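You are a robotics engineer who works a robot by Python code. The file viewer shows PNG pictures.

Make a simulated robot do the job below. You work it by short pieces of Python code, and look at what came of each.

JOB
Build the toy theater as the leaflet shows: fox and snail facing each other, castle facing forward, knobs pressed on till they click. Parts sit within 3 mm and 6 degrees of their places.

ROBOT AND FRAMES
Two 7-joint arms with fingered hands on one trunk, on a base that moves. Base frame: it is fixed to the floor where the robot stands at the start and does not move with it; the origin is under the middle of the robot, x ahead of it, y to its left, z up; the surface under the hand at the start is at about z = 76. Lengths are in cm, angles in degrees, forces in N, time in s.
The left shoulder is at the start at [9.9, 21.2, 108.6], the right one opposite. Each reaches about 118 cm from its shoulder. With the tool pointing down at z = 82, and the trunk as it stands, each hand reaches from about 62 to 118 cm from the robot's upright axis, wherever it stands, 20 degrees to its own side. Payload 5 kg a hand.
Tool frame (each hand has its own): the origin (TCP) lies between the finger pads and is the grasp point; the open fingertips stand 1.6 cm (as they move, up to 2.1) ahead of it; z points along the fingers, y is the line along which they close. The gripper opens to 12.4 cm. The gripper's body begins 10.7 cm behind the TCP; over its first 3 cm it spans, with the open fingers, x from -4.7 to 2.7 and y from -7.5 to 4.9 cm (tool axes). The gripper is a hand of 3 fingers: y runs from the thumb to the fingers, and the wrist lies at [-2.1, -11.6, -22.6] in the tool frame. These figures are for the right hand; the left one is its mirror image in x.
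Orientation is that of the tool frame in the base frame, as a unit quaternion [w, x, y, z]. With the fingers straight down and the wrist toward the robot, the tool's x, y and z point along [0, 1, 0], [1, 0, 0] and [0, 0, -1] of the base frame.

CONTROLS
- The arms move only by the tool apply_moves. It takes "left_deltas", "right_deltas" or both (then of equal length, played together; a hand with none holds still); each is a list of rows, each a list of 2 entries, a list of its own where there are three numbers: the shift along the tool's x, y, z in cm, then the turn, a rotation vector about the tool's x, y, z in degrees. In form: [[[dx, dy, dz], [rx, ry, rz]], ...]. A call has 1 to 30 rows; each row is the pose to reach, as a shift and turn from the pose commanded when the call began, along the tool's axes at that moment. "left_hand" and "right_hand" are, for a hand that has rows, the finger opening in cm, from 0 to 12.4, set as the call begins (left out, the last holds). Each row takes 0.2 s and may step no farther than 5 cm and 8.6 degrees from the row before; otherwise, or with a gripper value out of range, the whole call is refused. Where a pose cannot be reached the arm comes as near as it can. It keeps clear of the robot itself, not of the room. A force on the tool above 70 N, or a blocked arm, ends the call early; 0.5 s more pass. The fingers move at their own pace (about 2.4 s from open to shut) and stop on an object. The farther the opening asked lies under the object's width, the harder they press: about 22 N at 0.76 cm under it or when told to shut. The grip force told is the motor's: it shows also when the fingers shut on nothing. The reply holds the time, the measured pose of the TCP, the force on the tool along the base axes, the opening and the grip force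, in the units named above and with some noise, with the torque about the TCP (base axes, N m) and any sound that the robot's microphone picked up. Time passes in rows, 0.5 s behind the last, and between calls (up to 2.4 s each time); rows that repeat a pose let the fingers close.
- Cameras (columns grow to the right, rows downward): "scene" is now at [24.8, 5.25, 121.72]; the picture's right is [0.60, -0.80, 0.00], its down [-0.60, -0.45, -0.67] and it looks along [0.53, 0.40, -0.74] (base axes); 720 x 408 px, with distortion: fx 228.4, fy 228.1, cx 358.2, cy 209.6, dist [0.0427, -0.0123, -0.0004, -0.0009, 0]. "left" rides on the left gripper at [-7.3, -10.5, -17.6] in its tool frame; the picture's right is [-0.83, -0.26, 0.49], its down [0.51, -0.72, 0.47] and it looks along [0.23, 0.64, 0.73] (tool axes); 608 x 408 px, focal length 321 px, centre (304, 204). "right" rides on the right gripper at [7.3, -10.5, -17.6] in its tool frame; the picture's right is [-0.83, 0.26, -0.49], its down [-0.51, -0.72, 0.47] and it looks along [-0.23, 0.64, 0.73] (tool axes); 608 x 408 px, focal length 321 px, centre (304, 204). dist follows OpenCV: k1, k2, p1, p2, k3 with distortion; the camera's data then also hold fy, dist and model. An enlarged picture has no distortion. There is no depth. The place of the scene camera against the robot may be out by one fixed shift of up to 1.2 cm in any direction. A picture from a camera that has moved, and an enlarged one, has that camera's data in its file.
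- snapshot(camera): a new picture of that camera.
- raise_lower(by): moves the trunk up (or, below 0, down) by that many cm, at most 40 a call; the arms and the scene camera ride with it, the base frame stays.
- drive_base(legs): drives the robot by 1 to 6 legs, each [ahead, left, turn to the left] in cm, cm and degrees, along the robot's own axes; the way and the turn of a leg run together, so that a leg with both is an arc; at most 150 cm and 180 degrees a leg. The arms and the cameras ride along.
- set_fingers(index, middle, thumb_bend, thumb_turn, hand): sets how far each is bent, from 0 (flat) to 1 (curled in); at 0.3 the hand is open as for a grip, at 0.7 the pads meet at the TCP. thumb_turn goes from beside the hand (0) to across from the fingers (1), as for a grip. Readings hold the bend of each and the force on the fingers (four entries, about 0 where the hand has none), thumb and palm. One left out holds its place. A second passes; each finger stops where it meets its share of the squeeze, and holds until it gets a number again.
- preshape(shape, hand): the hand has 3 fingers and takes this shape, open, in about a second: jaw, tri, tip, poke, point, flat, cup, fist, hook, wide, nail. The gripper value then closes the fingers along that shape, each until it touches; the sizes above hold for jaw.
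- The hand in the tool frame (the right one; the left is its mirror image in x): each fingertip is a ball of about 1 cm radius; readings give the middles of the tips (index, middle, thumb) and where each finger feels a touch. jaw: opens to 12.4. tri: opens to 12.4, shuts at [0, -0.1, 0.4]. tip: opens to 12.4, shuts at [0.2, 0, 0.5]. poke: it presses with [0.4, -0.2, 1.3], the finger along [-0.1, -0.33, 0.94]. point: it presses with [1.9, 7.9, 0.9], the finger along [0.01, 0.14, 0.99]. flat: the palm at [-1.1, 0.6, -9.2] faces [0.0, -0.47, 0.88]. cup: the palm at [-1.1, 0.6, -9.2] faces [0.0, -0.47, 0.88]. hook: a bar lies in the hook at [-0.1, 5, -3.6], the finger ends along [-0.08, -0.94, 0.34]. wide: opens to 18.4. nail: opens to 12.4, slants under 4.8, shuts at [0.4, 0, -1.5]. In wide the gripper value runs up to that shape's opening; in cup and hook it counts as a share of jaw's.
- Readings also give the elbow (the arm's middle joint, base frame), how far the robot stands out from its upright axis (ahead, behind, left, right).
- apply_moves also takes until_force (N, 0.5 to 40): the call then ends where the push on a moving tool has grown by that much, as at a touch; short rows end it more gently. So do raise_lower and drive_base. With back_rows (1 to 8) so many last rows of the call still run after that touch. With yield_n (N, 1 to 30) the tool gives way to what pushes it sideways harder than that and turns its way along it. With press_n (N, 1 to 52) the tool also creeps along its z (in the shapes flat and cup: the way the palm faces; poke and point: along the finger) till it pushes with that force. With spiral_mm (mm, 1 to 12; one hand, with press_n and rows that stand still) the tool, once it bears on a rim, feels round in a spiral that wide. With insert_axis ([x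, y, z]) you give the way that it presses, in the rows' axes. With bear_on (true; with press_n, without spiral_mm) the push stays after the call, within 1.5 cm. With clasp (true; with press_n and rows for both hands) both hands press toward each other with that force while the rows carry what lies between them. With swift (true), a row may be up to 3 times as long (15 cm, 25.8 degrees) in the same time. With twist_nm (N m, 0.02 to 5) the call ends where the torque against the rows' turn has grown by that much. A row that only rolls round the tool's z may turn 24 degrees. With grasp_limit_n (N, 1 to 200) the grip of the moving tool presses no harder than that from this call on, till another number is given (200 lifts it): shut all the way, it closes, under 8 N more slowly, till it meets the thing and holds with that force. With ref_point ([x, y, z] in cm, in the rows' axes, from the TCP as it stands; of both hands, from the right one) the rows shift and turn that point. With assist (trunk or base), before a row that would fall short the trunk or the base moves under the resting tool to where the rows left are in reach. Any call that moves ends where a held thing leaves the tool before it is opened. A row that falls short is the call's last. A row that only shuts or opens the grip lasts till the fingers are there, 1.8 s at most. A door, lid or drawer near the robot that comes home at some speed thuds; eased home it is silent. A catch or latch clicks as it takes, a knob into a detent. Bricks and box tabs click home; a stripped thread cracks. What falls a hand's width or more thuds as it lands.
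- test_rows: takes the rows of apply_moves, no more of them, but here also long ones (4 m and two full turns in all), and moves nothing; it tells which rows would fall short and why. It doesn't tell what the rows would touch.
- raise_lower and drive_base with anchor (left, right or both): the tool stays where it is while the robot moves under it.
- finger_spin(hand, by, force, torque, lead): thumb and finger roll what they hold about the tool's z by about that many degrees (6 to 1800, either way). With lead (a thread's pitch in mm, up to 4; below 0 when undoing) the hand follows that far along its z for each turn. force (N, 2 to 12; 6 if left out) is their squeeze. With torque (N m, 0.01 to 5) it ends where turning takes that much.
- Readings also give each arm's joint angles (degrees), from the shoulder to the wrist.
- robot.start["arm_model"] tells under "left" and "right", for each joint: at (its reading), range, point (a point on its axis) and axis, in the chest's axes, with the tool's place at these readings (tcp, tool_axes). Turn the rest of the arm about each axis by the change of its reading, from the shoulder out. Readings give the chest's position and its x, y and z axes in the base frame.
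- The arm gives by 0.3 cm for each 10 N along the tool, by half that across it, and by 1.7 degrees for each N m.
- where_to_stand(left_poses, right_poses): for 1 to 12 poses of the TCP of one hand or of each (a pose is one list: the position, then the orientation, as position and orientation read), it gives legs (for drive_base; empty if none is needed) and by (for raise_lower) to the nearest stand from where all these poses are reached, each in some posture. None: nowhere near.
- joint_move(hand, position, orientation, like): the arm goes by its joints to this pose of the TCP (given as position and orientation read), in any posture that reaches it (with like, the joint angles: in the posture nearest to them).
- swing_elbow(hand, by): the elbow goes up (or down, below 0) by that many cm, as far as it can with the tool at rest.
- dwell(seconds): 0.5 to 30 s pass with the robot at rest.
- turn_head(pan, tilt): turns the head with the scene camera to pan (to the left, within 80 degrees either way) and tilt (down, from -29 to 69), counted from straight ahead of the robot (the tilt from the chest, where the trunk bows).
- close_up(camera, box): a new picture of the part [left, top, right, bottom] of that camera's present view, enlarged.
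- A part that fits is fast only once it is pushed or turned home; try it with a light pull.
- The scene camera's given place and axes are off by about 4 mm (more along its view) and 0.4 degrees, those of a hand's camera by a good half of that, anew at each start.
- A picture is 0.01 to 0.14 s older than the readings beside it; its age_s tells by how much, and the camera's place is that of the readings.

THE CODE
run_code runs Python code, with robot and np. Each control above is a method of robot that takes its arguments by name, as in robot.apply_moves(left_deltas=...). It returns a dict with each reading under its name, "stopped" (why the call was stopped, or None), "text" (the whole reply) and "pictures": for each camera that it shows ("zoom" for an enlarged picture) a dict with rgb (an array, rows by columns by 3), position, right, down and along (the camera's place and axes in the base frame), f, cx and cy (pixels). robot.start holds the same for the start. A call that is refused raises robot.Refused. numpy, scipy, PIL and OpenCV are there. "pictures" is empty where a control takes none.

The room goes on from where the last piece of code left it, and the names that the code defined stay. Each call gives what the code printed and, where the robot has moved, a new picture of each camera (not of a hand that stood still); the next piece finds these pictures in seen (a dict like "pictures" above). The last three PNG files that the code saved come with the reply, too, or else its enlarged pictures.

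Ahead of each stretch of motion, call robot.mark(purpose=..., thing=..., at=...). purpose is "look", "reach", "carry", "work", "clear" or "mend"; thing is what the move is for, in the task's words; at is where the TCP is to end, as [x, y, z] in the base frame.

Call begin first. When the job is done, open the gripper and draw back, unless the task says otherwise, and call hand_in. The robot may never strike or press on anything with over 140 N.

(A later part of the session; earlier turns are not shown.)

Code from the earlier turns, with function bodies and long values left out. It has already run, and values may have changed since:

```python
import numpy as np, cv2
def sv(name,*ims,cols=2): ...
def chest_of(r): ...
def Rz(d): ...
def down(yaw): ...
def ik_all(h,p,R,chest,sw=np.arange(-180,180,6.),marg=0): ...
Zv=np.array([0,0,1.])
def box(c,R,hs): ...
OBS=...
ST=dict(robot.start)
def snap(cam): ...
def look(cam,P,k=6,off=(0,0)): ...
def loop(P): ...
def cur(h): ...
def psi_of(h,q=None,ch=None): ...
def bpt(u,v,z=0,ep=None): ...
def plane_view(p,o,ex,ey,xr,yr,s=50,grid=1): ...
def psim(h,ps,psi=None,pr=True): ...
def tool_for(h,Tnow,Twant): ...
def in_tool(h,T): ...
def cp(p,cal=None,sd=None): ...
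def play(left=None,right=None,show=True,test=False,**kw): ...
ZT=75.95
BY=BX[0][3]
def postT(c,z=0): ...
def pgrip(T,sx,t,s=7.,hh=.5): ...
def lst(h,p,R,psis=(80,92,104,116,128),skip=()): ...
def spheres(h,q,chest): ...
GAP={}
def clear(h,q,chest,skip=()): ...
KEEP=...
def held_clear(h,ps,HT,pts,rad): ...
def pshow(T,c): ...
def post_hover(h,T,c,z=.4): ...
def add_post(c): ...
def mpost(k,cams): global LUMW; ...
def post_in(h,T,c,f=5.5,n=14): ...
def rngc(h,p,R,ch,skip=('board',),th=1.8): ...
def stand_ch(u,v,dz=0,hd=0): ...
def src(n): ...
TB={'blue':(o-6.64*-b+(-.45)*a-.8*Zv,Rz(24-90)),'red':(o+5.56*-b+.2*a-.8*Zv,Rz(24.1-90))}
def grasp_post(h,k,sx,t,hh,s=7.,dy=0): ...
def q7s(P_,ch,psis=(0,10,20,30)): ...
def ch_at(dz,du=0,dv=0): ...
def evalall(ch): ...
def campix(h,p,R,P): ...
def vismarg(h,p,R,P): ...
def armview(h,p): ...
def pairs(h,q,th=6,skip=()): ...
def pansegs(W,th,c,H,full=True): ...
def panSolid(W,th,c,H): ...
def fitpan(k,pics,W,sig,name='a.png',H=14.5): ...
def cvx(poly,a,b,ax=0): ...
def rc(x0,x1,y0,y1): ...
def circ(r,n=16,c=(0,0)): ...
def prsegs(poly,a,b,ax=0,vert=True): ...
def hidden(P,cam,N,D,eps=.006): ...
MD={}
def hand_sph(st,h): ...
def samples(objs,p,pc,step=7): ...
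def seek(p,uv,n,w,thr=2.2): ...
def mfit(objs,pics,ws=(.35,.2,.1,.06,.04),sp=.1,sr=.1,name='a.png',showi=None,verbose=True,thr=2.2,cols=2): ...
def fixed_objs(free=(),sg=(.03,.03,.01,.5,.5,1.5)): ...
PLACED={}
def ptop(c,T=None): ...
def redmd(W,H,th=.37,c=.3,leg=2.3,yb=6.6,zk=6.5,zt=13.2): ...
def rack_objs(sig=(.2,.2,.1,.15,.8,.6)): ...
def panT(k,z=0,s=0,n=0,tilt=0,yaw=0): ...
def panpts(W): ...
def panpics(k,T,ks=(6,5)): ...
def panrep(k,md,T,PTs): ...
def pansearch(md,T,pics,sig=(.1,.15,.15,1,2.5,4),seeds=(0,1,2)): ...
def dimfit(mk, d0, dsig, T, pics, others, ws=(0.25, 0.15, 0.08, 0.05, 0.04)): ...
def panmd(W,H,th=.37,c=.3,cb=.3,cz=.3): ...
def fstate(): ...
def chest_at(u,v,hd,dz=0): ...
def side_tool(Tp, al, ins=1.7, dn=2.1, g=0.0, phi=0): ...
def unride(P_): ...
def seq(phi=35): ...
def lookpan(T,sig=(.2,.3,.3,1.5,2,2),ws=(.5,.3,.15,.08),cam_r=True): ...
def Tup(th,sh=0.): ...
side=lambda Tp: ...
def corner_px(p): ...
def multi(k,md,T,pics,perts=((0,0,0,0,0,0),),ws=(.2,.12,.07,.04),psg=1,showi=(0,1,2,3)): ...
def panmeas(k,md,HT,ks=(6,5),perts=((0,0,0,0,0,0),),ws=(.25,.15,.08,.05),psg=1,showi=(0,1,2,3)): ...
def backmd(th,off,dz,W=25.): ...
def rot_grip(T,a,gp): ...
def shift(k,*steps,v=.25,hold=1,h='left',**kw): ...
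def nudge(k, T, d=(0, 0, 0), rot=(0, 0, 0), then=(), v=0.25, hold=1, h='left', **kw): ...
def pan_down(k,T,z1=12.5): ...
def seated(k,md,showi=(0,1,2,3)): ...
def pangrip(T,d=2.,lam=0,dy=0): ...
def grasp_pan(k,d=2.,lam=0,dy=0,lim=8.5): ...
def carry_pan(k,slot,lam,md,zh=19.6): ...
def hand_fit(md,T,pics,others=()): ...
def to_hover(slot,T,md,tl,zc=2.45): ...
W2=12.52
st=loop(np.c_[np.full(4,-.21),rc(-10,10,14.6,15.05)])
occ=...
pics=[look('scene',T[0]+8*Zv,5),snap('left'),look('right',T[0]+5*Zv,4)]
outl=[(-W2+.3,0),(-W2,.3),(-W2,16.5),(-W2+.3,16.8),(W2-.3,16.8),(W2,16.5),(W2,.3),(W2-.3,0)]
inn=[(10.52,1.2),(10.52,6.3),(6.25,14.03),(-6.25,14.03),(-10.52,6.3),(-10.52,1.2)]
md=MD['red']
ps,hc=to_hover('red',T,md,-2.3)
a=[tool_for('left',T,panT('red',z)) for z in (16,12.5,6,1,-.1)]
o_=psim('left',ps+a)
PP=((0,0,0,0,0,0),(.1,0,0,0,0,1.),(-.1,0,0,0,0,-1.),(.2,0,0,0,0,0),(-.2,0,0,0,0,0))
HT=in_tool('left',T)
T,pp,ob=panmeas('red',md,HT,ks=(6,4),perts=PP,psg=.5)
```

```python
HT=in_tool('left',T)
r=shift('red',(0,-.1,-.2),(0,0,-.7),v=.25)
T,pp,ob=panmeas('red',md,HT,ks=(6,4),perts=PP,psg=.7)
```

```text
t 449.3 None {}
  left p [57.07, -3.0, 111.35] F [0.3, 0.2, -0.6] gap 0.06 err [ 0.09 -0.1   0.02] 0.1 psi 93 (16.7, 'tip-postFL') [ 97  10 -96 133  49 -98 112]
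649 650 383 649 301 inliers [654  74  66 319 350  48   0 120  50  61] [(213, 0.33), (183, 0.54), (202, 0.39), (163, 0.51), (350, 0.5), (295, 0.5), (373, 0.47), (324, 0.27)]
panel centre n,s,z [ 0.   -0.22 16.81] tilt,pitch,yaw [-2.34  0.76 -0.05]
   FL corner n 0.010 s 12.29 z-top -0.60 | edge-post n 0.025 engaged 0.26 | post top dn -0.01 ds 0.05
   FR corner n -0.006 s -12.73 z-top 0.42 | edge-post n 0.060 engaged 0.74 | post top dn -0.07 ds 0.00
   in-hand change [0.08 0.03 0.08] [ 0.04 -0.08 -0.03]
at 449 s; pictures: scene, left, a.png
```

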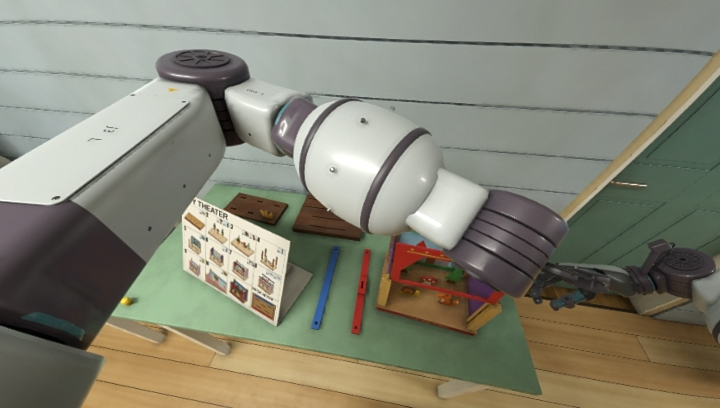

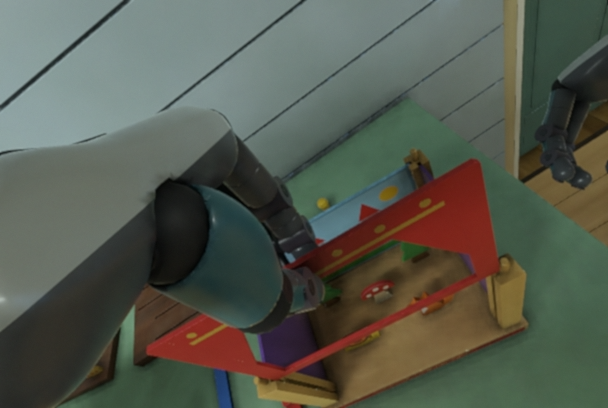

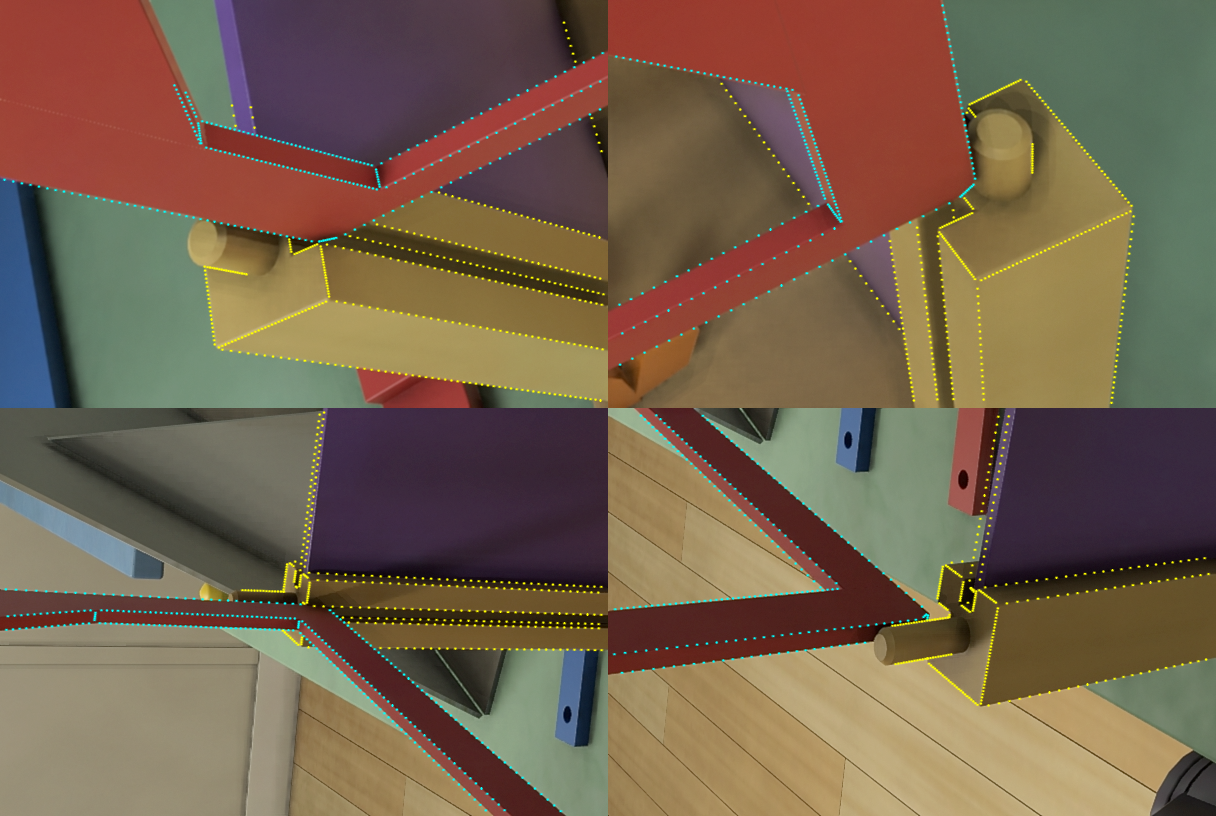

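```python
HT=in_tool('left',T)
r=shift('red',(-.04,.5,0),(0,0,-1.35),(0,-.22,0),v=.28)
T,pp,ob=panmeas('red',md,HT,ks=(6,4),perts=PP,psg=1)
```

```text
t 451.6 None {}
  left p [56.89, -2.67, 109.93] F [0.2, -0.5, -0.3] gap 0.23 err [ 0.    0.01 -0.06] 0.1 psi 93 (15.4, 'tip-postFL') [ 97  10 -98 133  47 -98 113]
625 627 624 626 368 inliers [618  66  67 312 335  53   0  69  62  44] [(189, 0.3), (172, 0.62), (204, 0.33), (165, 0.51), (293, 0.4), (294, 0.48), (377, 0.5), (262, 0.34)]
panel centre n,s,z [-0.05 -0.12 15.45] tilt,pitch,yaw [-2.87  0.79 -0.26]
   FL corner n 0.002 s 12.39 z-top -2.08 | edge-post n 0.028 engaged 0.45 | post top dn 0.00 ds 0.04
   FR corner n -0.105 s -12.62 z-top -0.82 | edge-post n -0.051 engaged 0.57 | post top dn -0.04 ds -0.01
   in-hand change [ 0.01 -0.27  0.05] [-0.53  0.04 -0.22]
at 452 s; pictures: scene, left, a.png
```

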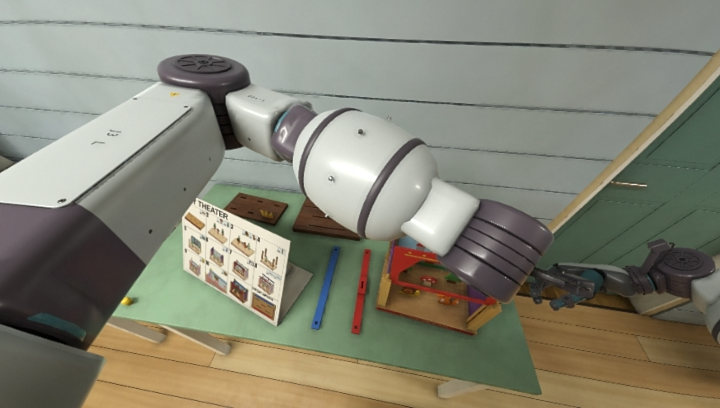

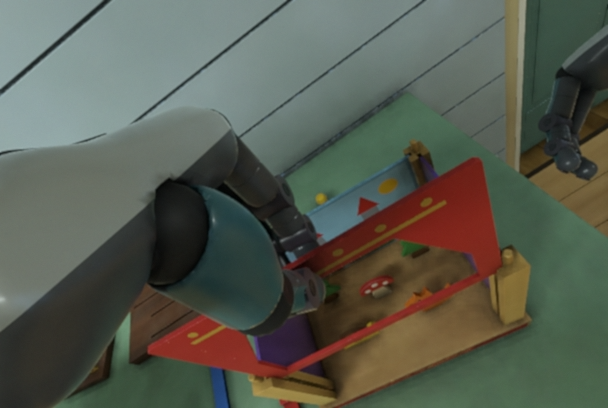

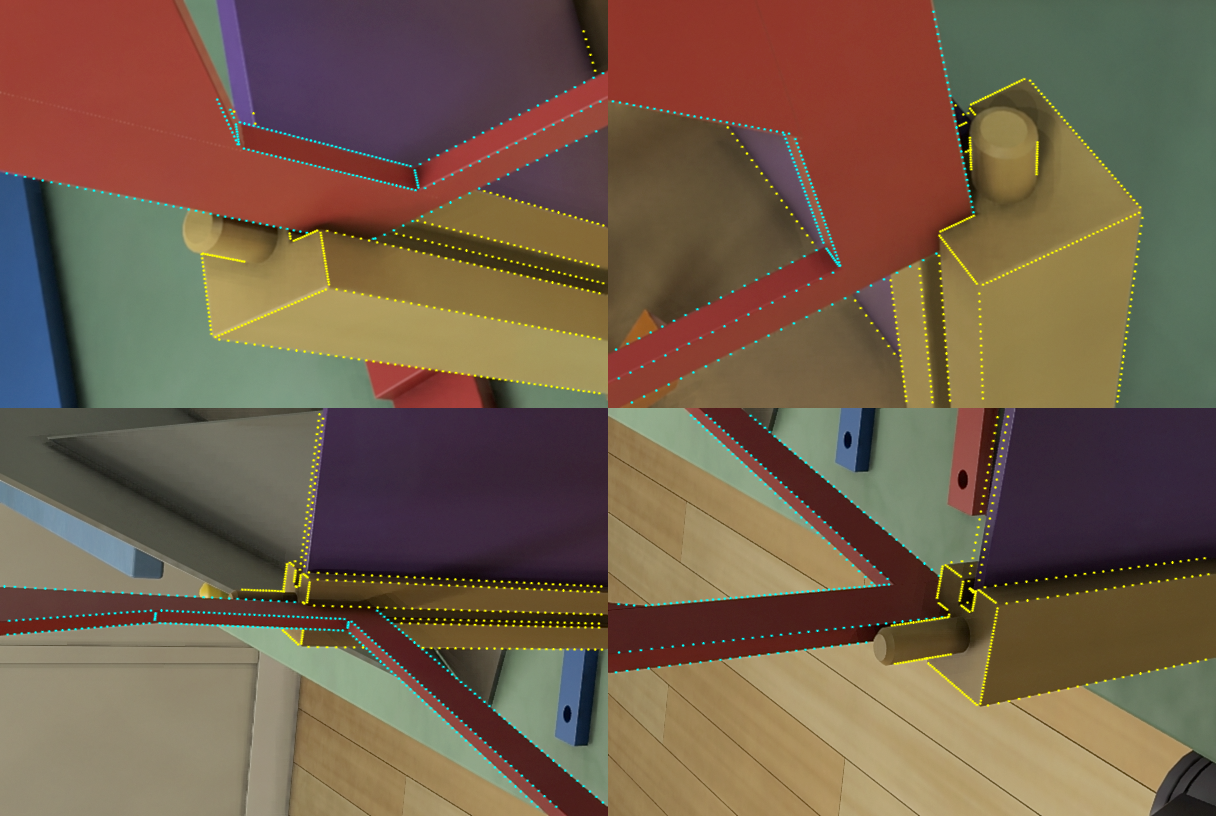

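```python
HT=in_tool('left',T)
pan_down('red',T);Ts_=seated('red',md,showi=(0,1,3,4))
```

```text
t 454.6 None {}
  left p [57.02, -3.15, 95.6] F [-0.3, 1.2, -1.2] gap 0.24 err [0.08 0.2  0.11] 0.2 psi 94 (8.6, 'tip-figs') [  88    7 -112  126   33  -95  116]
t 456.5 stopped in row 6 (left hand): the force on the tool changed by as much as was asked; the commanded pose now lies on the row's line, as far along as the tool got {}
  left p [56.95, -3.36, 94.48] F [-0.6, 1.0, 0.3] gap 0.13 err [ 0.01 -0.01  0.24] 0.3 psi 94 (7.6, 'tip-figs') [  88    6 -113  126   32  -94  116]
  tips [[-0.93, 0.89, 0.43], [1.47, 0.8, 0.43], [0.06, -1.15, 0.33]] ff [3.7, 3.5, 7.3]
bottom at [-8.23 -0.02 -0.01]
inliers [220  36 145 179 110  28   0 135  29  97] [(82, 0.15), (381, 0.34), (289, 0.51), (196, 0.37), (168, 0.22)]
panel centre n,s,z [ 0.03 -0.02 -0.06] tilt,pitch,yaw [ 0.2  -0.22  0.32]
   FL corner n -0.043 s 12.50 z-top -16.92 | edge-post n -0.086 engaged 0.36 | post top dn -0.02 ds 0.08
   FR corner n 0.095 s -12.54 z-top -17.01 | edge-post n 0.009 engaged 0.59 | post top dn 0.02 ds -0.01
[(array([0.05, 0.08, 0.01]), 0.4), (array([0.05, 0.01, 0.  ]), -0.0), (array([ 0.02, -0.01,  0.  ]), -0.7), (array([-0.02,  0.08,  0.  ]), 0.0)]
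at 456 s; pictures: scene, left, a.png
```

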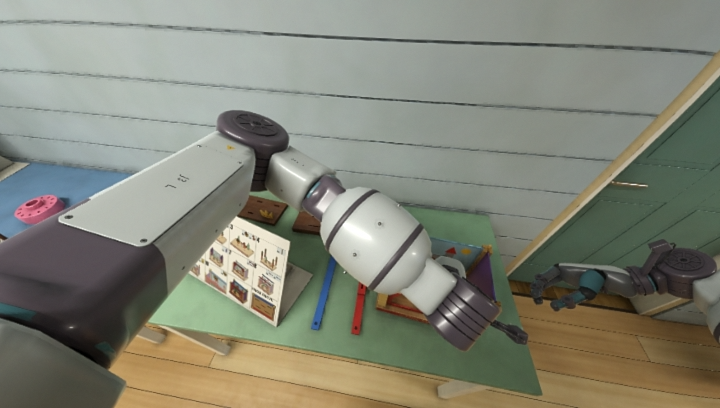

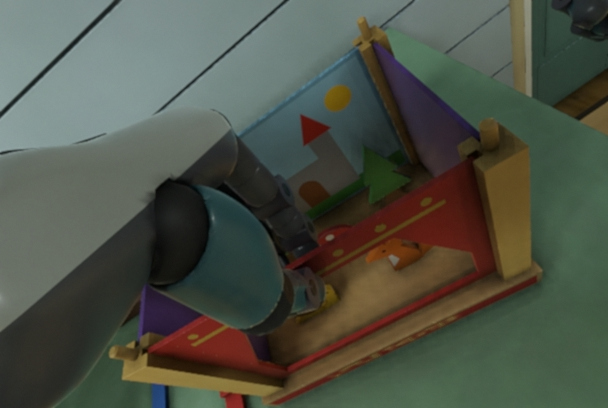

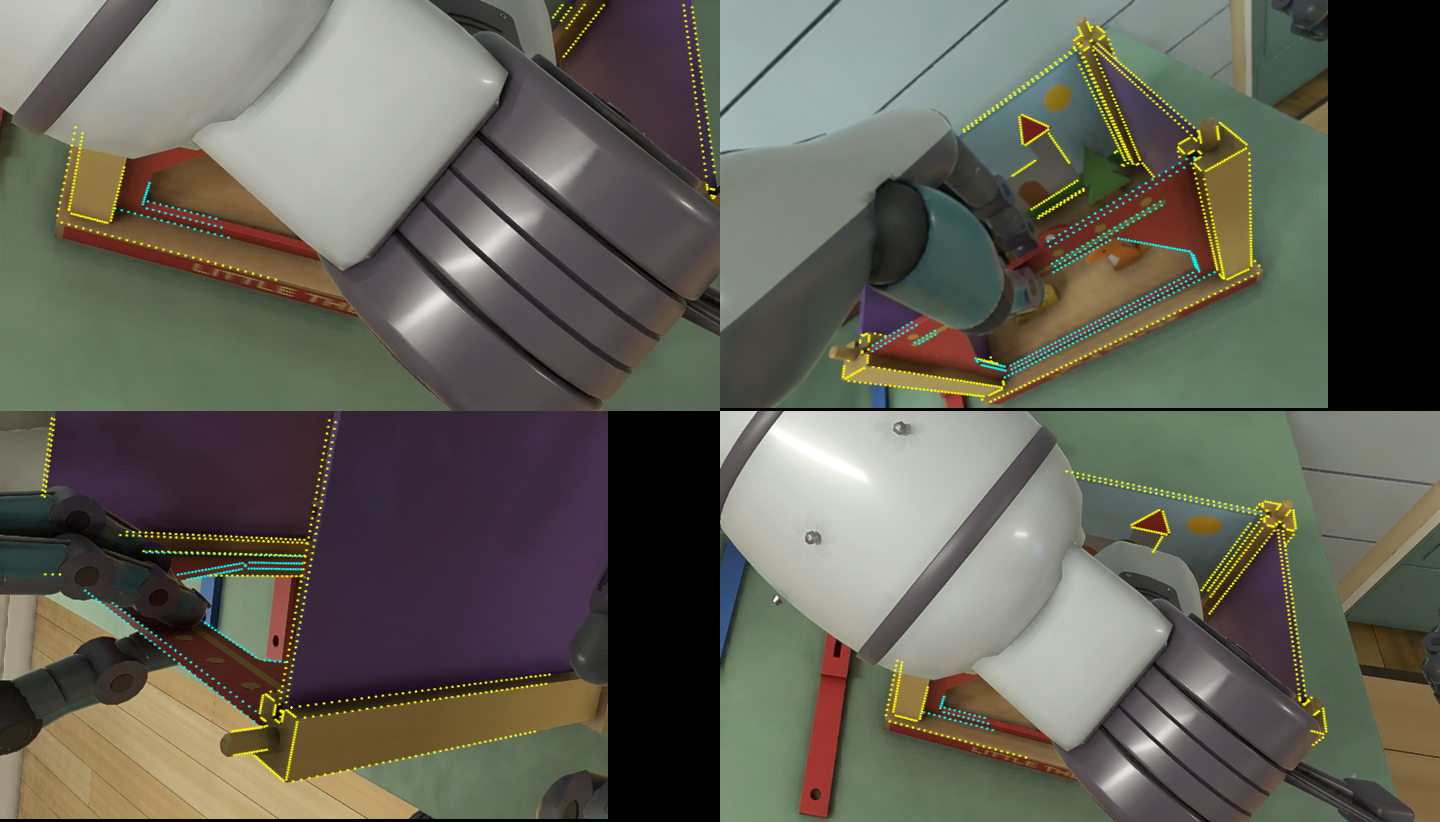

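```python
PLACED['red']=(md,panT('red',0.0));OBS['red']=box(bpt(-8.2,0,8.4),Rz(BY),[.2,12.5,8.4])
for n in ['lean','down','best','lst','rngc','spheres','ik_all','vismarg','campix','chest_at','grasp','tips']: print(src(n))
print(TB,OBS['leaf'],OBS['beamred'],OBS['beamblue'])
print([k for k in KEEP])
```

```text
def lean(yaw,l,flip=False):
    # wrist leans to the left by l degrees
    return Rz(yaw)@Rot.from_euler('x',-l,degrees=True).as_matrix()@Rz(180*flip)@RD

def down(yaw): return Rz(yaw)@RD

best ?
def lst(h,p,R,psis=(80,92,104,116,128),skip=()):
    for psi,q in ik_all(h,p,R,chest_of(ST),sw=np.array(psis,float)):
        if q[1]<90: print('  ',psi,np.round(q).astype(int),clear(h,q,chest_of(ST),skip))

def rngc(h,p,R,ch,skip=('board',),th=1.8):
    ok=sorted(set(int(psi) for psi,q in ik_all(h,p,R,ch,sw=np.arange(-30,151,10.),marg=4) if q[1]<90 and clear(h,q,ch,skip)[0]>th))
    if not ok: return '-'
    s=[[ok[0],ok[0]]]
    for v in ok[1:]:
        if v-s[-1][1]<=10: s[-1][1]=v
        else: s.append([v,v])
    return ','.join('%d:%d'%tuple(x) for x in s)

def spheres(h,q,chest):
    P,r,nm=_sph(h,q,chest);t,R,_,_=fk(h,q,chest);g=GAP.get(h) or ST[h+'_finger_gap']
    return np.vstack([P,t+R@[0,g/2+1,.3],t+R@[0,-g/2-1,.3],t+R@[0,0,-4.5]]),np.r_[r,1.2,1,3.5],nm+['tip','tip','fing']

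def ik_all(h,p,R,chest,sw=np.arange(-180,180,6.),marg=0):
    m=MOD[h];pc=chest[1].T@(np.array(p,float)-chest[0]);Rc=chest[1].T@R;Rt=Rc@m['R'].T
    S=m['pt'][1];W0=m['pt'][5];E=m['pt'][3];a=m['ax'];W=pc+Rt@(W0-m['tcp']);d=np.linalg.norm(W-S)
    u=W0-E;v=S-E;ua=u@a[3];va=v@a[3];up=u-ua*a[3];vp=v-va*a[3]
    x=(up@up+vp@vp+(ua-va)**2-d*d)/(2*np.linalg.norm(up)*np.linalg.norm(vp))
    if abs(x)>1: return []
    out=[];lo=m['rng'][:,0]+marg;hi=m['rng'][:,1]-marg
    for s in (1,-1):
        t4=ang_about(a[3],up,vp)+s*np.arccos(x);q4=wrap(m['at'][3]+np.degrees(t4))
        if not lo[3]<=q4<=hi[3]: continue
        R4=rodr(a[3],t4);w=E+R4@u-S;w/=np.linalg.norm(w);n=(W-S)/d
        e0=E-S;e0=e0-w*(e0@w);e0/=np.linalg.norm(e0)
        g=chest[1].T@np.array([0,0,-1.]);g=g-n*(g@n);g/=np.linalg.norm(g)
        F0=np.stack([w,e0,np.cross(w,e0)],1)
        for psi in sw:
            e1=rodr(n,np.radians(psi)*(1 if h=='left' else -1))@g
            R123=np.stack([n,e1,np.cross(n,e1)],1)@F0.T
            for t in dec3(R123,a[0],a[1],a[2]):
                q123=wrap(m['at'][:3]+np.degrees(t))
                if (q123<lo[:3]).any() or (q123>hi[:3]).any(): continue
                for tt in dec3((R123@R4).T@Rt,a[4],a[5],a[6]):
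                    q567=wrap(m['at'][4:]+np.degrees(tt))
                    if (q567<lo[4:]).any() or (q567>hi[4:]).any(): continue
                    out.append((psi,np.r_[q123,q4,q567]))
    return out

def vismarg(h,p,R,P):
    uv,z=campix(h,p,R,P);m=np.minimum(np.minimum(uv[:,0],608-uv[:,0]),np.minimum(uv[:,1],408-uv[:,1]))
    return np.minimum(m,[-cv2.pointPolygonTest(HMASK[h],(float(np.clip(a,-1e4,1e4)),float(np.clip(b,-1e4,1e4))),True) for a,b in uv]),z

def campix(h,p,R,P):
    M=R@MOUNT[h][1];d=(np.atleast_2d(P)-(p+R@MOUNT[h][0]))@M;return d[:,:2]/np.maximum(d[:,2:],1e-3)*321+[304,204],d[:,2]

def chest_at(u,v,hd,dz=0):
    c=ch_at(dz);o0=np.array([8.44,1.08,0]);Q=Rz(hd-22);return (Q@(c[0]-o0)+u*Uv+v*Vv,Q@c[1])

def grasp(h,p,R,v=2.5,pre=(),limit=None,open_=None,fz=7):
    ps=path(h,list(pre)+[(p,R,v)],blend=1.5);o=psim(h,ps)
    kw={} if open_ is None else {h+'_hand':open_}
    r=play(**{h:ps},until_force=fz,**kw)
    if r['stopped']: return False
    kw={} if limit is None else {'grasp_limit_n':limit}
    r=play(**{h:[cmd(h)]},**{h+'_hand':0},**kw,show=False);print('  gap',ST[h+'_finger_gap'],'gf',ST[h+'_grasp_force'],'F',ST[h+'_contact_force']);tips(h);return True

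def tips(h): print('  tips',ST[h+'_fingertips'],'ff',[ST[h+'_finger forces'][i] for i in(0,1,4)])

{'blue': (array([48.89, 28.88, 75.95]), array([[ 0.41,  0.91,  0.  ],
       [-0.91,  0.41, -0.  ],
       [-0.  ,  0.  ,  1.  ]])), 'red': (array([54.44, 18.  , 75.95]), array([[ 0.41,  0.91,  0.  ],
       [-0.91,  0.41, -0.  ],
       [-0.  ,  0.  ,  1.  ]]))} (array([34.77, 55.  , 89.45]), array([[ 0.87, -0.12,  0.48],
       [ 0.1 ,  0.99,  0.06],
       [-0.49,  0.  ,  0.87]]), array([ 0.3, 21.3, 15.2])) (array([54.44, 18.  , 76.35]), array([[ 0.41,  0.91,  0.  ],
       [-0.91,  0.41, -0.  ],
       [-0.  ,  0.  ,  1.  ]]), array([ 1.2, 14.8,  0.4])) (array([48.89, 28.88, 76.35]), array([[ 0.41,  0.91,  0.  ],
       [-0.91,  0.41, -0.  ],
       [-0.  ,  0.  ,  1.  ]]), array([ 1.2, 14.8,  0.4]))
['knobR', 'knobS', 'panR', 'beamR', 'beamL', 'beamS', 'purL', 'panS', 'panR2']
at 456 s; pictures: none, as the robot has not moved
```

```python
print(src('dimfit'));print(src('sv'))
for k in ('beamR','beamL','beamS'): print(k,type(KEEP[k]),len(KEEP[k]) if isinstance(KEEP[k],(list,tuple)) else '')
L_=[]
for k in ('beamR','beamL','beamS'):
    v=KEEP[k];L_+=list(v) if isinstance(v,(list,tuple)) else [v]
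pb=[look('scene',TB['blue'][0],5),look('right',TB['red'][0]-12*TB['red'][1][:,1],6)]
sv('a.png',*(L_+pb),cols=2)
```

```text
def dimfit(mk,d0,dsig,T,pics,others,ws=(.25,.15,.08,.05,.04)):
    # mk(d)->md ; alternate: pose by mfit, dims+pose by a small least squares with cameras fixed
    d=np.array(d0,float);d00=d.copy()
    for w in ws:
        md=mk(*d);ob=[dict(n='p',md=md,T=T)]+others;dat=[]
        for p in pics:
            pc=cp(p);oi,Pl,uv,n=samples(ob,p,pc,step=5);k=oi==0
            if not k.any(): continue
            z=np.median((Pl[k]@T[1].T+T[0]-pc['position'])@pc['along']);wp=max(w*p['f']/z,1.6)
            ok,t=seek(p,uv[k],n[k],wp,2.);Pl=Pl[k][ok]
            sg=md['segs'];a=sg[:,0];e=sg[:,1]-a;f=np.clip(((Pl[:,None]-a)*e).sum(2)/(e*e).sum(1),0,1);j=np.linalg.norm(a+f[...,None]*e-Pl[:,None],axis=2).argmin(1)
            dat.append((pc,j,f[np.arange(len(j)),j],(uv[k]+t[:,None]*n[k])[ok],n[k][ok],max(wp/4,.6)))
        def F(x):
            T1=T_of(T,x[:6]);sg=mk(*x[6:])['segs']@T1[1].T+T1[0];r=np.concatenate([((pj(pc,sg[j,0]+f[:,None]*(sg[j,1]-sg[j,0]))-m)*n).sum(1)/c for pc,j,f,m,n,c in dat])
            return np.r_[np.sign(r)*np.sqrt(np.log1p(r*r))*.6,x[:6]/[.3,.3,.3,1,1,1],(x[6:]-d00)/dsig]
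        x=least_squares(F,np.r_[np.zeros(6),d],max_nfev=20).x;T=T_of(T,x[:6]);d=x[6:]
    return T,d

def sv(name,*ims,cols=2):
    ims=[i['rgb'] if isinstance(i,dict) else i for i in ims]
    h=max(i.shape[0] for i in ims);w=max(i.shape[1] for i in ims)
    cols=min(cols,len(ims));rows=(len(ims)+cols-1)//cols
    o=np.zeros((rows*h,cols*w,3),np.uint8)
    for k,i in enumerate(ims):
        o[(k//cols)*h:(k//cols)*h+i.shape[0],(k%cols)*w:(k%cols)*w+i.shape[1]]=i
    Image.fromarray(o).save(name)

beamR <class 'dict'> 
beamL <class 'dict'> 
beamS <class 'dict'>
at 456 s; pictures: a.png
```

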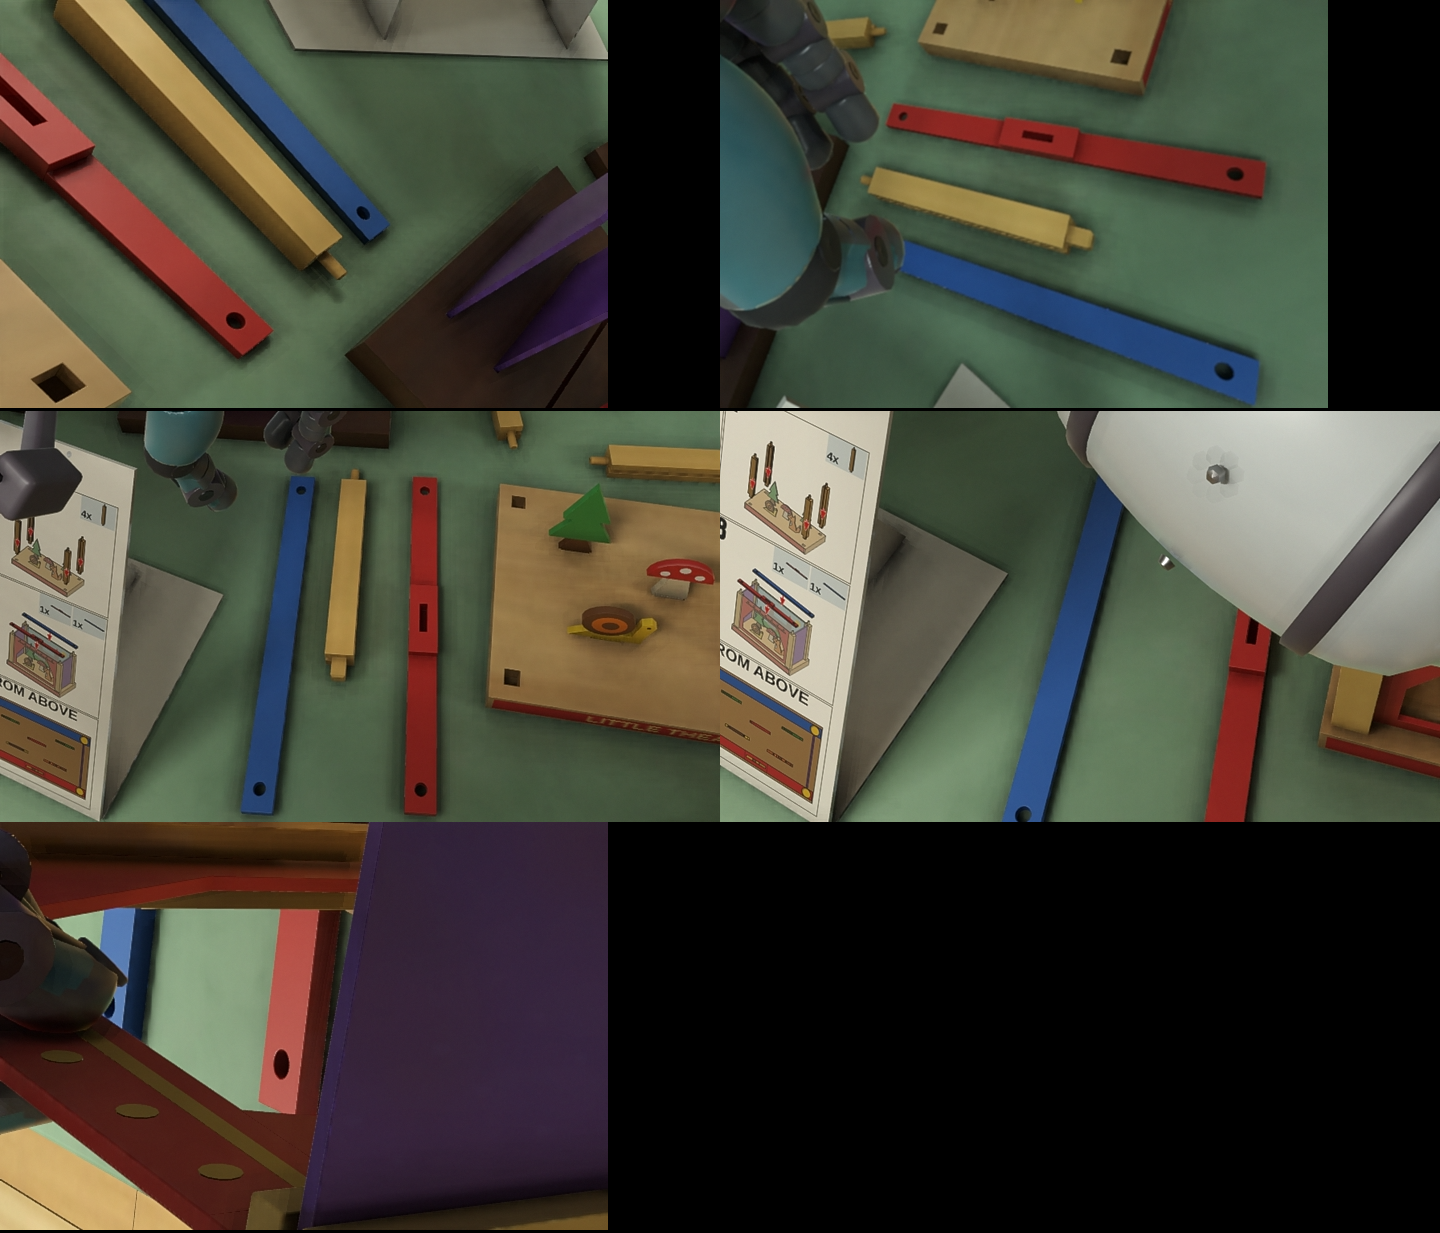

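```python
def ring(r,c,z,n=12): return loop(np.c_[circ(r,n,c),np.full(n,z)])
def mkbeam(W,L,t,hr,hy,*blk):
    # local: x across, y along, z up; origin bottom centre
    sg=[prsegs(rc(-W/2,W/2,-L/2,L/2),0,t,ax=2)]+[ring(hr,(0,s*hy),t) for s in (1,-1)];occ=[cvx(rc(-W/2,W/2,-L/2,L/2),0,t,ax=2)]
    if blk:
        bw,bl,bh,sw,sl_=blk;sg+=[prsegs(rc(-bw/2,bw/2,-bl/2,bl/2),t,bh,ax=2),loop(np.c_[np.array(rc(-sw/2,sw/2,-sl_/2,sl_/2)),np.full(4,bh)])];occ+=[cvx(rc(-bw/2,bw/2,-bl/2,bl/2),t-.1,bh,ax=2)]
    return dict(segs=np.concatenate(sg),occ=occ,W=L)
pcs_=[dict(p) for p in L_]
DB={}
for k,d0,ds in (('blue',[2.4,29.2,.8,.46,13.2],[.2,.5,.3,.05,.1]),('red',[2.4,29.2,.8,.46,13.2,2.4,6,2.,.68,2.5],[.2,.5,.3,.05,.1,.2,.6,.5,.1,.4])):
    T1=TB[k];d=np.array(d0)
    for it in range(2):
        ob=[dict(n='p',md=mkbeam(*d),T=T1,sig=(.3,.3,.02,.05,.05,1))];mfit(ob,pcs_,ws=(.35,.2,.1) if it==0 else (.1,.06),name=None,verbose=False);T1=ob[0]['T']
        T1,d=dimfit(mkbeam,d,ds,T1,pcs_,[],ws=(.4,.25,.15,.08) if it==0 else (.12,.08,.05))
    print(k,d,T1[0],np.degrees(np.arctan2(T1[1][1,1],T1[1][0,1])));DB[k]=(T1,d)
ob=[dict(n=k,md=mkbeam(*DB[k][1]),T=DB[k][0],sig=(.1,.1,.02,.05,.05,1)) for k in ('red','blue')];mfit(ob,pcs_+[dict(pb[0]),dict(pb[1])],ws=(.1,.06))
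```

```text
blue [ 2.48 29.26  0.69  0.46 13.2 ] [48.89 28.87 76.06] 23.865477768824913
red [ 2.45 29.37  0.65  0.46 13.2   2.51  5.62  1.46  0.67  2.1 ] [54.41 17.91 76.12] 24.17608889611423
inliers [319 206] [(133, 0.18), (153, 0.26), (156, 0.24), (105, 0.3), (51, 0.7)]
at 456 s; pictures: a.png
```

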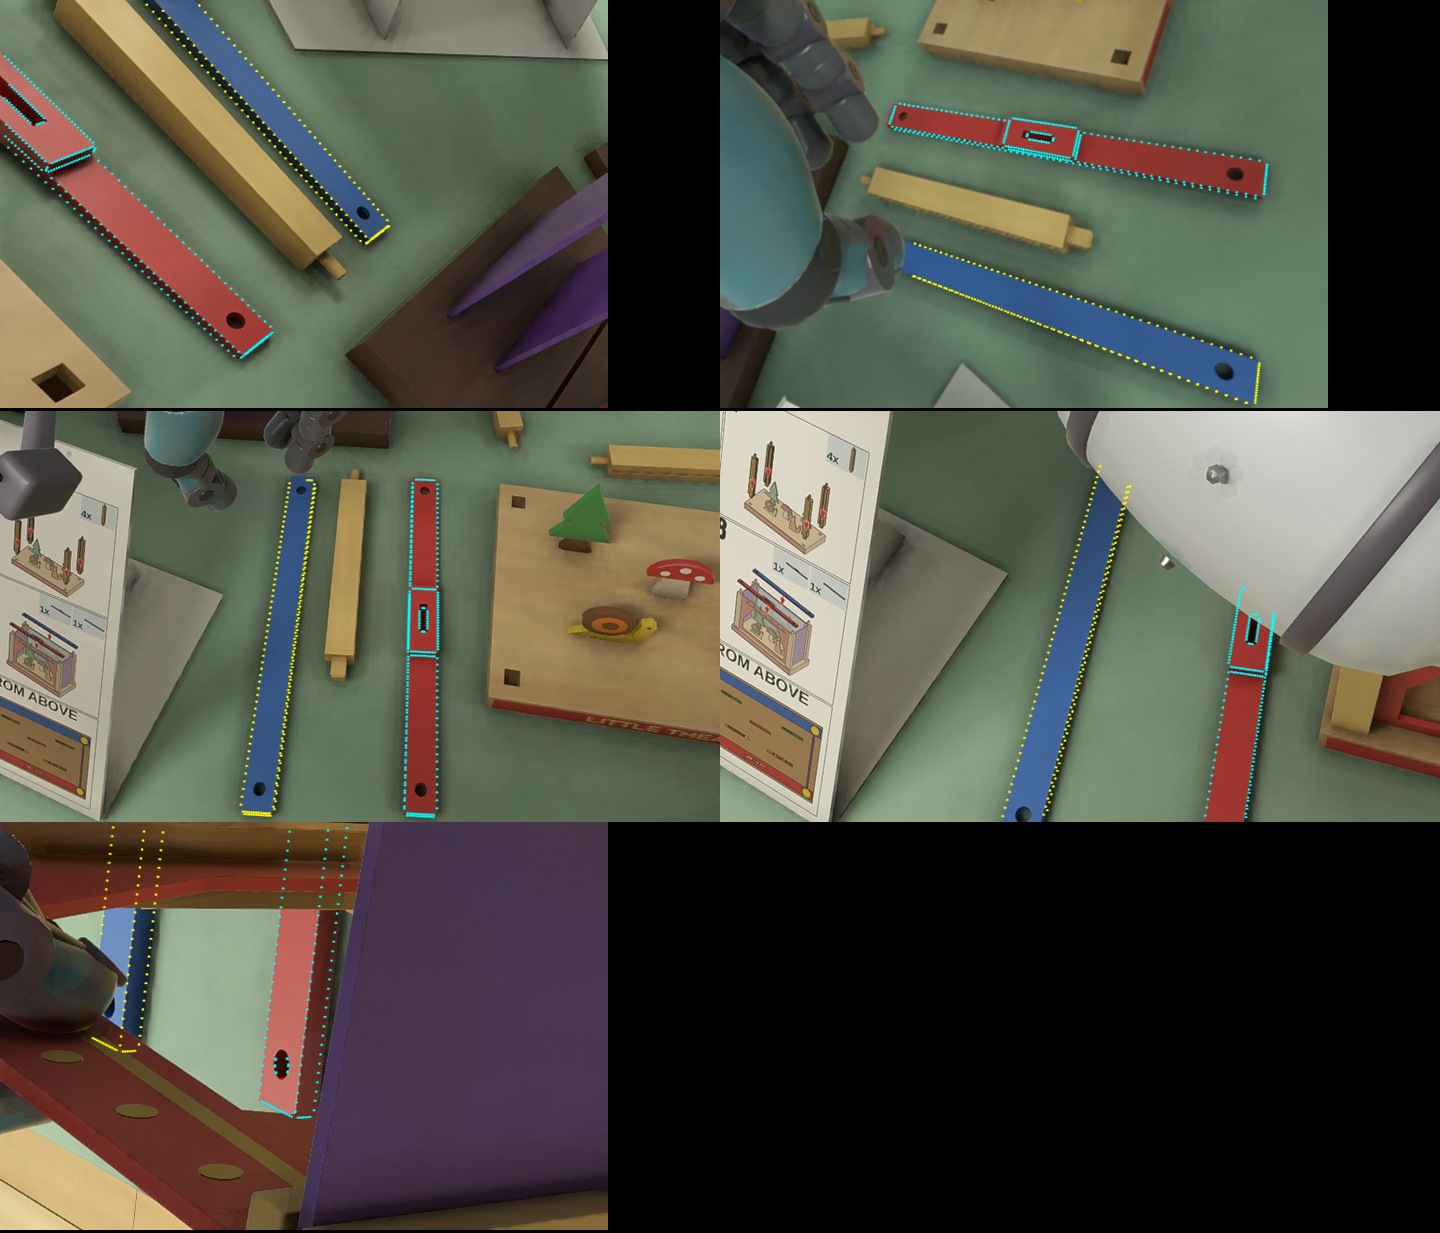

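```python
TB={k:(np.r_[o['T'][0][:2],ZT],Rz(np.degrees(np.arctan2(o['T'][1][1,0],o['T'][1][0,0])))) for k,o in zip(('red','blue'),ob)}
MD['bblue']=mkbeam(2.42,29.25,.62,.46,13.2);MD['bred']=mkbeam(2.42,29.25,.62,.46,13.2,2.42,6.,1.5,.68,2.49)
ch=chest_of(ST);sk=('beamred','beamblue','board')
def opts(h,p,R,psis=np.arange(20,151,10.),ch=None,skip=sk):
    ch=ch or chest_of(ST);o=[(int(psi),clear(h,q,ch,skip),np.round(q).astype(int).tolist()) for psi,q in ik_all(h,p,R,ch,sw=psis,marg=3) if q[1]<90]
    return o
for k in ('red','blue'):
  for h in ('left','right'):
    for yw in (-66,114):
        GAP[h]=3.6;o=opts(h,TB[k][0]+1.6*Zv,down(yw));print(k,h,yw,[(a,b) for a,b,c in o][::2],max(o,key=lambda x:x[1][0]) if o else None)
for k,u in (('red',-8.2),('blue',8.2)):
  for h in ('left','right'):
        o=opts(h,bpt(u,0,18.5),down(BY));print('place',k,h,[(a,b[0]) for a,b,c in o],o[len(o)//2] if o else None)
GAP.clear()
```

```text
red left -66 [(20, (-0.7, 'fore-leaf')), (30, (-2.1, 'fore-leaf')), (40, (-3.2, 'fore-leaf')), (50, (-4.3, 'fore-leaf')), (60, (-5.2, 'fore-leaf')), (70, (-5.6, 'fore-leaf')), (80, (-5.8, 'fore-leaf')), (90, (-4.9, 'fore-leaf')), (100, (-3.5, 'fore-leaf')), (110, (-2.1, 'fore-leaf')), (120, (-0.8, 'fore-leaf')), (130, (0.5, 'fore-leaf'))] (130, (0.5, 'fore-leaf'), [98, 26, -142, 105, -60, 5, 126])
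red left 114 [(90, (-3.3, 'hand-L')), (110, (-3.3, 'hand-L')), (130, (-3.3, 'hand-L'))] (90, (-3.3, 'hand-L'), [74, 16, -111, 100, -119, 106, 0])
red right -66 [(90, (2.9, 'fore-postFL')), (110, (3.0, 'wrist-leaf')), (120, (3.0, 'wrist-leaf')), (130, (3.0, 'wrist-leaf'))] (100, (3.0, 'wrist-leaf'), [81, 9, -119, 95, -106, 99, 9])
red right 114 [(20, (-4.2, 'fore-red')), (30, (-4.5, 'fore-red')), (40, (-4.1, 'fore-red')), (50, (-3.9, 'fore-postFR')), (60, (-3.6, 'hand-L')), (70, (-3.6, 'hand-L')), (80, (-3.6, 'hand-L')), (90, (-3.6, 'hand-L')), (100, (-3.6, 'hand-L')), (110, (-3.6, 'hand-L')), (130, (-3.6, 'hand-L'))] (60, (-3.6, 'hand-L'), [39, 36, -63, 106, -118, 57, 147])
blue left -66 [(20, (-5.2, 'fore-leaf')), (30, (-5.0, 'fore-leaf')), (40, (-4.8, 'fore-leaf')), (50, (-4.6, 'fore-leaf')), (60, (-4.5, 'fore-leaf')), (70, (-4.5, 'fore-leaf')), (80, (-4.5, 'fore-leaf')), (90, (-4.5, 'fore-leaf')), (100, (-4.6, 'fore-leaf')), (110, (-4.7, 'fore-leaf')), (120, (-4.7, 'fore-leaf')), (130, (-4.2, 'fore-leaf'))] (130, (-4.2, 'fore-leaf'), [98, 41, -143, 106, -41, 13, 96])
blue left 114 [(90, (-1.9, 'fore-leaf')), (110, (1.9, 'fore-leaf')), (130, (2.1, 'wrist-postFL'))] (120, (2.1, 'wrist-postFL'), [92, 19, -136, 108, -110, 85, 5])
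blue right -66 [(80, (-4.9, 'fore-leaf')), (100, (-5.4, 'fore-leaf')), (120, (-4.8, 'wrist-leaf'))] (120, (-4.8, 'wrist-leaf'), [91, -13, -133, 81, -85, 85, 9])
blue right 114 [(20, (-6.0, 'fore-postFL')), (30, (-5.5, 'fore-postFL')), (40, (-4.6, 'fore-postFL')), (50, (-3.5, 'fore-red')), (60, (-2.0, 'fore-postFL')), (70, (-0.6, 'fore-postFL')), (80, (0.8, 'fore-postFL')), (100, (2.2, 'fore-postFL')), (110, (2.9, 'fore-postFL')), (120, (3.4, 'fore-postFL'))] (130, (3.8, 'wrist-postFL'), [98, 8, -141, 100, 12, -8, 75])
place red left [(20, 1.8), (50, 1.8), (60, 1.8), (70, 1.8), (70, 1.8), (80, 1.8), (80, 1.8), (90, 1.8), (90, 1.8), (100, 1.8), (100, 1.8), (110, 1.8), (110, 1.8), (120, 1.8), (120, 1.8), (130, 1.8), (130, 1.8), (140, 1.8), (140, 1.8), (150, 1.8), (150, 1.7)] (100, (1.8, 'tip-red'), [95, 5, -113, 127, 40, -91, 120])
place red right [] None
place blue left [(20, 1.8), (30, 1.8), (40, 1.8), (50, 1.8), (60, 1.8), (60, 1.8), (70, 1.8), (70, 1.8), (80, 1.8), (80, 1.8), (90, 1.8), (90, 1.8), (100, 1.8), (100, 1.8), (110, 1.8), (110, 1.8), (120, 1.8), (120, 1.8), (130, 1.8), (130, 1.8), (140, 1.8), (140, 1.8), (150, 1.8), (150, 1.8)] (100, (1.8, 'tip-back'), [95, 9, -109, 108, -137, 77, -78])
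place blue right [(20, 1.8), (30, 1.8), (40, 1.8), (50, 1.7), (50, 1.8), (60, 1.7), (60, 1.8), (70, 1.7), (70, 1.8), (80, 1.7), (80, 1.8), (90, 1.7), (90, 1.8), (100, 1.7), (100, 1.8), (110, 1.7), (110, 1.8), (120, 1.7), (120, 1.7)] (80, (1.7, 'tip-back'), [58, 59, -70, 130, -151, 82, -101])
at 456 s; pictures: none, as the robot has not moved
```

```python
print(ST['left_joint angles'],ST['right_joint angles'],psi_of('right'),chest_of(ST)[0],[k for k in ST if 'stand' in k or 'out' in k])
print({k:ST[k] for k in ST if 'stand' in k})
GAP['left']=GAP['right']=3.6
def cl_(h,p,R,ch,psis=(70,90,110,130)):
    o={}
    for psi,q in ik_all(h,p,R,ch,sw=np.array(psis,float),marg=4):
        if q[1]<90: o[int(psi)]=clear(h,q,ch,sk)[0]
    return [o.get(x,None) for x in psis]
for u,v,hd in [(12,-10,27.5),(12,-20,27.5),(12,-30,27.5),(12,-20,10),(12,-30,10),(12,-40,22),(4,-10,27.5),(4,-25,22),(12,-10,10),(12,-10,0),(12,-20,-5)]:
    c=chest_at(u,v,hd,0) if False else chest_at(u,v,hd,DZT if 'DZT' in globals() else 0)
    if (u,v,hd)==(12,-10,27.5): print('chest',c[0]);dz_=chest_of(ST)[0][2]-c[0][2]
    c=(c[0]+[0,0,dz_],c[1])
    print((u,v,hd),'Lred',cl_('left',TB['red'][0]+1.6*Zv,down(-66),c),'Lblue',cl_('left',TB['blue'][0]+1.6*Zv,down(114),c),'Rred',cl_('right',TB['red'][0]+1.6*Zv,down(-66),c),'Rblue',cl_('right',TB['blue'][0]+1.6*Zv,down(114),c),'Rplace',cl_('right',bpt(-8.2,0,19),down(BY),c),cl_('right',bpt(-8.2,0,19),down(BY+180),c))
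GAP.clear()
```

```text
[88.0, 6.4, -113.1, 125.6, 31.9, -94.0, 116.5] [-2.6, 72.8, -9.7, 91.2, 126.0, -75.3, 12.5] 93 [ 13.13  -5.6  137.82] ['stands out', "left joints allow a turn about the tool's z of", "right joints allow a turn about the tool's z of", 'right hand out of reach, approached as far as the arm can']
{'stands out': [56.6, 26.0, 32.5, 78.9]}
chest [ 13.23  -5.42 137.94]
(12, -10, 27.5) Lred [-5.7, -4.9, -2.1, 0.5] Lblue [None, -1.9, 1.9, None] Rred [None, 3.0, 3.0, 3.0] Rblue [-0.6, 1.6, 2.9, 3.8] Rplace [None, None, None, None] [2.0, 2.0, 2.0, None]
(12, -20, 27.5) Lred [-3.9, -4.7, -2.7, -0.0] Lblue [None, 0.4, 2.1, None] Rred [None, 3.0, 3.0, 3.0] Rblue [0.1, 1.8, 2.9, 3.8] Rplace [None, None, None, None] [2.0, 2.0, 2.0, 2.0]
(12, -30, 27.5) Lred [-1.8, -2.8, -2.4, -0.2] Lblue [2.1, 2.1, 2.1, None] Rred [None, 2.9, 3.0, None] Rblue [0.4, 1.8, 2.8, 3.6] Rplace [None, 2.0, 2.0, 2.0] [2.0, 2.0, 2.0, 2.0]
(12, -20, 10) Lred [-4.3, -5.1, -2.6, None] Lblue [None, -1.1, 1.3, None] Rred [None, 2.6, None, None] Rblue [-0.7, 1.3, 2.4, None] Rplace [2.0, 2.0, 2.0, 2.0] [2.0, 2.0, 2.0, 2.0]
(12, -30, 10) Lred [-1.9, -3.1, -2.7, None] Lblue [None, 2.1, 2.1, None] Rred [None, None, None, None] Rblue [-0.4, 1.3, None, None] Rplace [2.0, 2.0, 2.0, 2.0] [2.0, 2.0, 2.0, 2.0]
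(12, -40, 22) Lred [0.2, -0.9, -1.1, 0.2] Lblue [2.1, 2.1, 2.1, None] Rred [None, None, None, None] Rblue [0.2, 1.4, None, None] Rplace [None, 2.0, 2.0, 2.0] [2.0, 2.0, 2.0, 2.0]
(4, -10, 27.5) Lred [-4.9, -4.9, -2.6, -0.1] Lblue [None, 0.2, 2.1, 2.1] Rred [None, 2.5, 3.0, 3.0] Rblue [-1.4, 1.0, 2.3, 3.4] Rplace [None, None, None, None] [2.0, 2.0, 2.0, 2.0]
(4, -25, 22) Lred [-2.5, -3.3, -2.4, -0.2] Lblue [None, 2.1, 2.1, 2.1] Rred [None, 2.8, 3.0, None] Rblue [-0.8, 1.1, 2.0, 2.9] Rplace [2.0, 2.0, 2.0, 2.0] [2.0, 2.0, 2.0, 2.0]
(12, -10, 10) Lred [-6.1, -4.7, -1.7, None] Lblue [None, -2.9, 2.1, None] Rred [None, 2.5, 3.0, None] Rblue [-1.3, 1.1, 2.4, 3.5] Rplace [None, None, None, None] [2.0, 2.0, 2.0, 2.0]
(12, -10, 0) Lred [-6.0, -4.6, -1.6, None] Lblue [None, -3.0, 2.1, None] Rred [None, 2.5, None, None] Rblue [-1.5, 0.9, 2.1, 3.2] Rplace [2.0, 2.0, 2.0, 2.0] [None, 2.0, 2.0, 2.0]
(12, -20, -5) Lred [-4.0, -5.1, -2.7, 0.1] Lblue [None, -1.5, 0.8, None] Rred [None, None, None, None] Rblue [-1.2, 1.0, None, None] Rplace [2.0, 2.0, 2.0, 2.0] [2.0, 2.0, 2.0, 2.0]
at 456 s; pictures: none, as the robot has not moved
```

```python
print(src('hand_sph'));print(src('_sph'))
p,R=cur('left');s_=snap('right');z_=look('right',p+5*Zv,2)
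a=plane_view(z_,p+R@[0,0,0],R[:,1],-R[:,2],(-9,9),(-3,14),s=35)
p2,R2=cur('right');z2=look('scene',p2-6*R2[:,2],6);z3=look('left',p2-4*R2[:,2],3)
print(R2, (cp(z2)['position']-p2)@R2,(cp(z3)['position']-p2)@R2,(cp(z_)['position']-p)@R)
b=plane_view(z2,p2,R2[:,1],-R2[:,2],(-9,9),(-3,14),s=35)
sv('a.png',a,b,z2,z3)
```

```text
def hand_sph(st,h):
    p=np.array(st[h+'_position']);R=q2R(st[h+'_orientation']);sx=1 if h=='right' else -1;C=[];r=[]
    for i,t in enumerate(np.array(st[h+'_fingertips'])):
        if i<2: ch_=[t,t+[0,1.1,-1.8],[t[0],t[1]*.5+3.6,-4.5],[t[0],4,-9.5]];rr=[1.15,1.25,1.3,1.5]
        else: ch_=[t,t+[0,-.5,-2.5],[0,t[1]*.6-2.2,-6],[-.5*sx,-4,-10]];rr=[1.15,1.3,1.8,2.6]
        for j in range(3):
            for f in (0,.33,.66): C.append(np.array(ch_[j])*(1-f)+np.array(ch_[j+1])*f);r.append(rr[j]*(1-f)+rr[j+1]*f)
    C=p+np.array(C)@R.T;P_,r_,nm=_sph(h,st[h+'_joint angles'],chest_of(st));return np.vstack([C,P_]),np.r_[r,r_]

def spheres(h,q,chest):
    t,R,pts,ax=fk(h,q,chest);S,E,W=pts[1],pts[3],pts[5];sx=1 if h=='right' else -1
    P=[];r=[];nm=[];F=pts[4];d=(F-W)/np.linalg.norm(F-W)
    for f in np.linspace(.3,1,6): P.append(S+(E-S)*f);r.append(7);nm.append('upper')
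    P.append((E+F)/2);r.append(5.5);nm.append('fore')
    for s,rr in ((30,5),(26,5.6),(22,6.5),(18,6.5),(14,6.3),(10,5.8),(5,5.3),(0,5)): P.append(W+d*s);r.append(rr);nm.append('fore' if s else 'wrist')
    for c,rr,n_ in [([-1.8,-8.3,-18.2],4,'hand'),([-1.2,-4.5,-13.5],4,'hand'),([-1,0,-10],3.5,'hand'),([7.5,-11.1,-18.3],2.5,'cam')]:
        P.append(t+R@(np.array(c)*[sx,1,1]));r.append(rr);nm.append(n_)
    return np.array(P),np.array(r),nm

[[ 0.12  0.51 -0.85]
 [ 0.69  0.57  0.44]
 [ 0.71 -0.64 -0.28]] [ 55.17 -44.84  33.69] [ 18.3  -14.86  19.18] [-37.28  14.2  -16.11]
at 456 s; pictures: a.png
```

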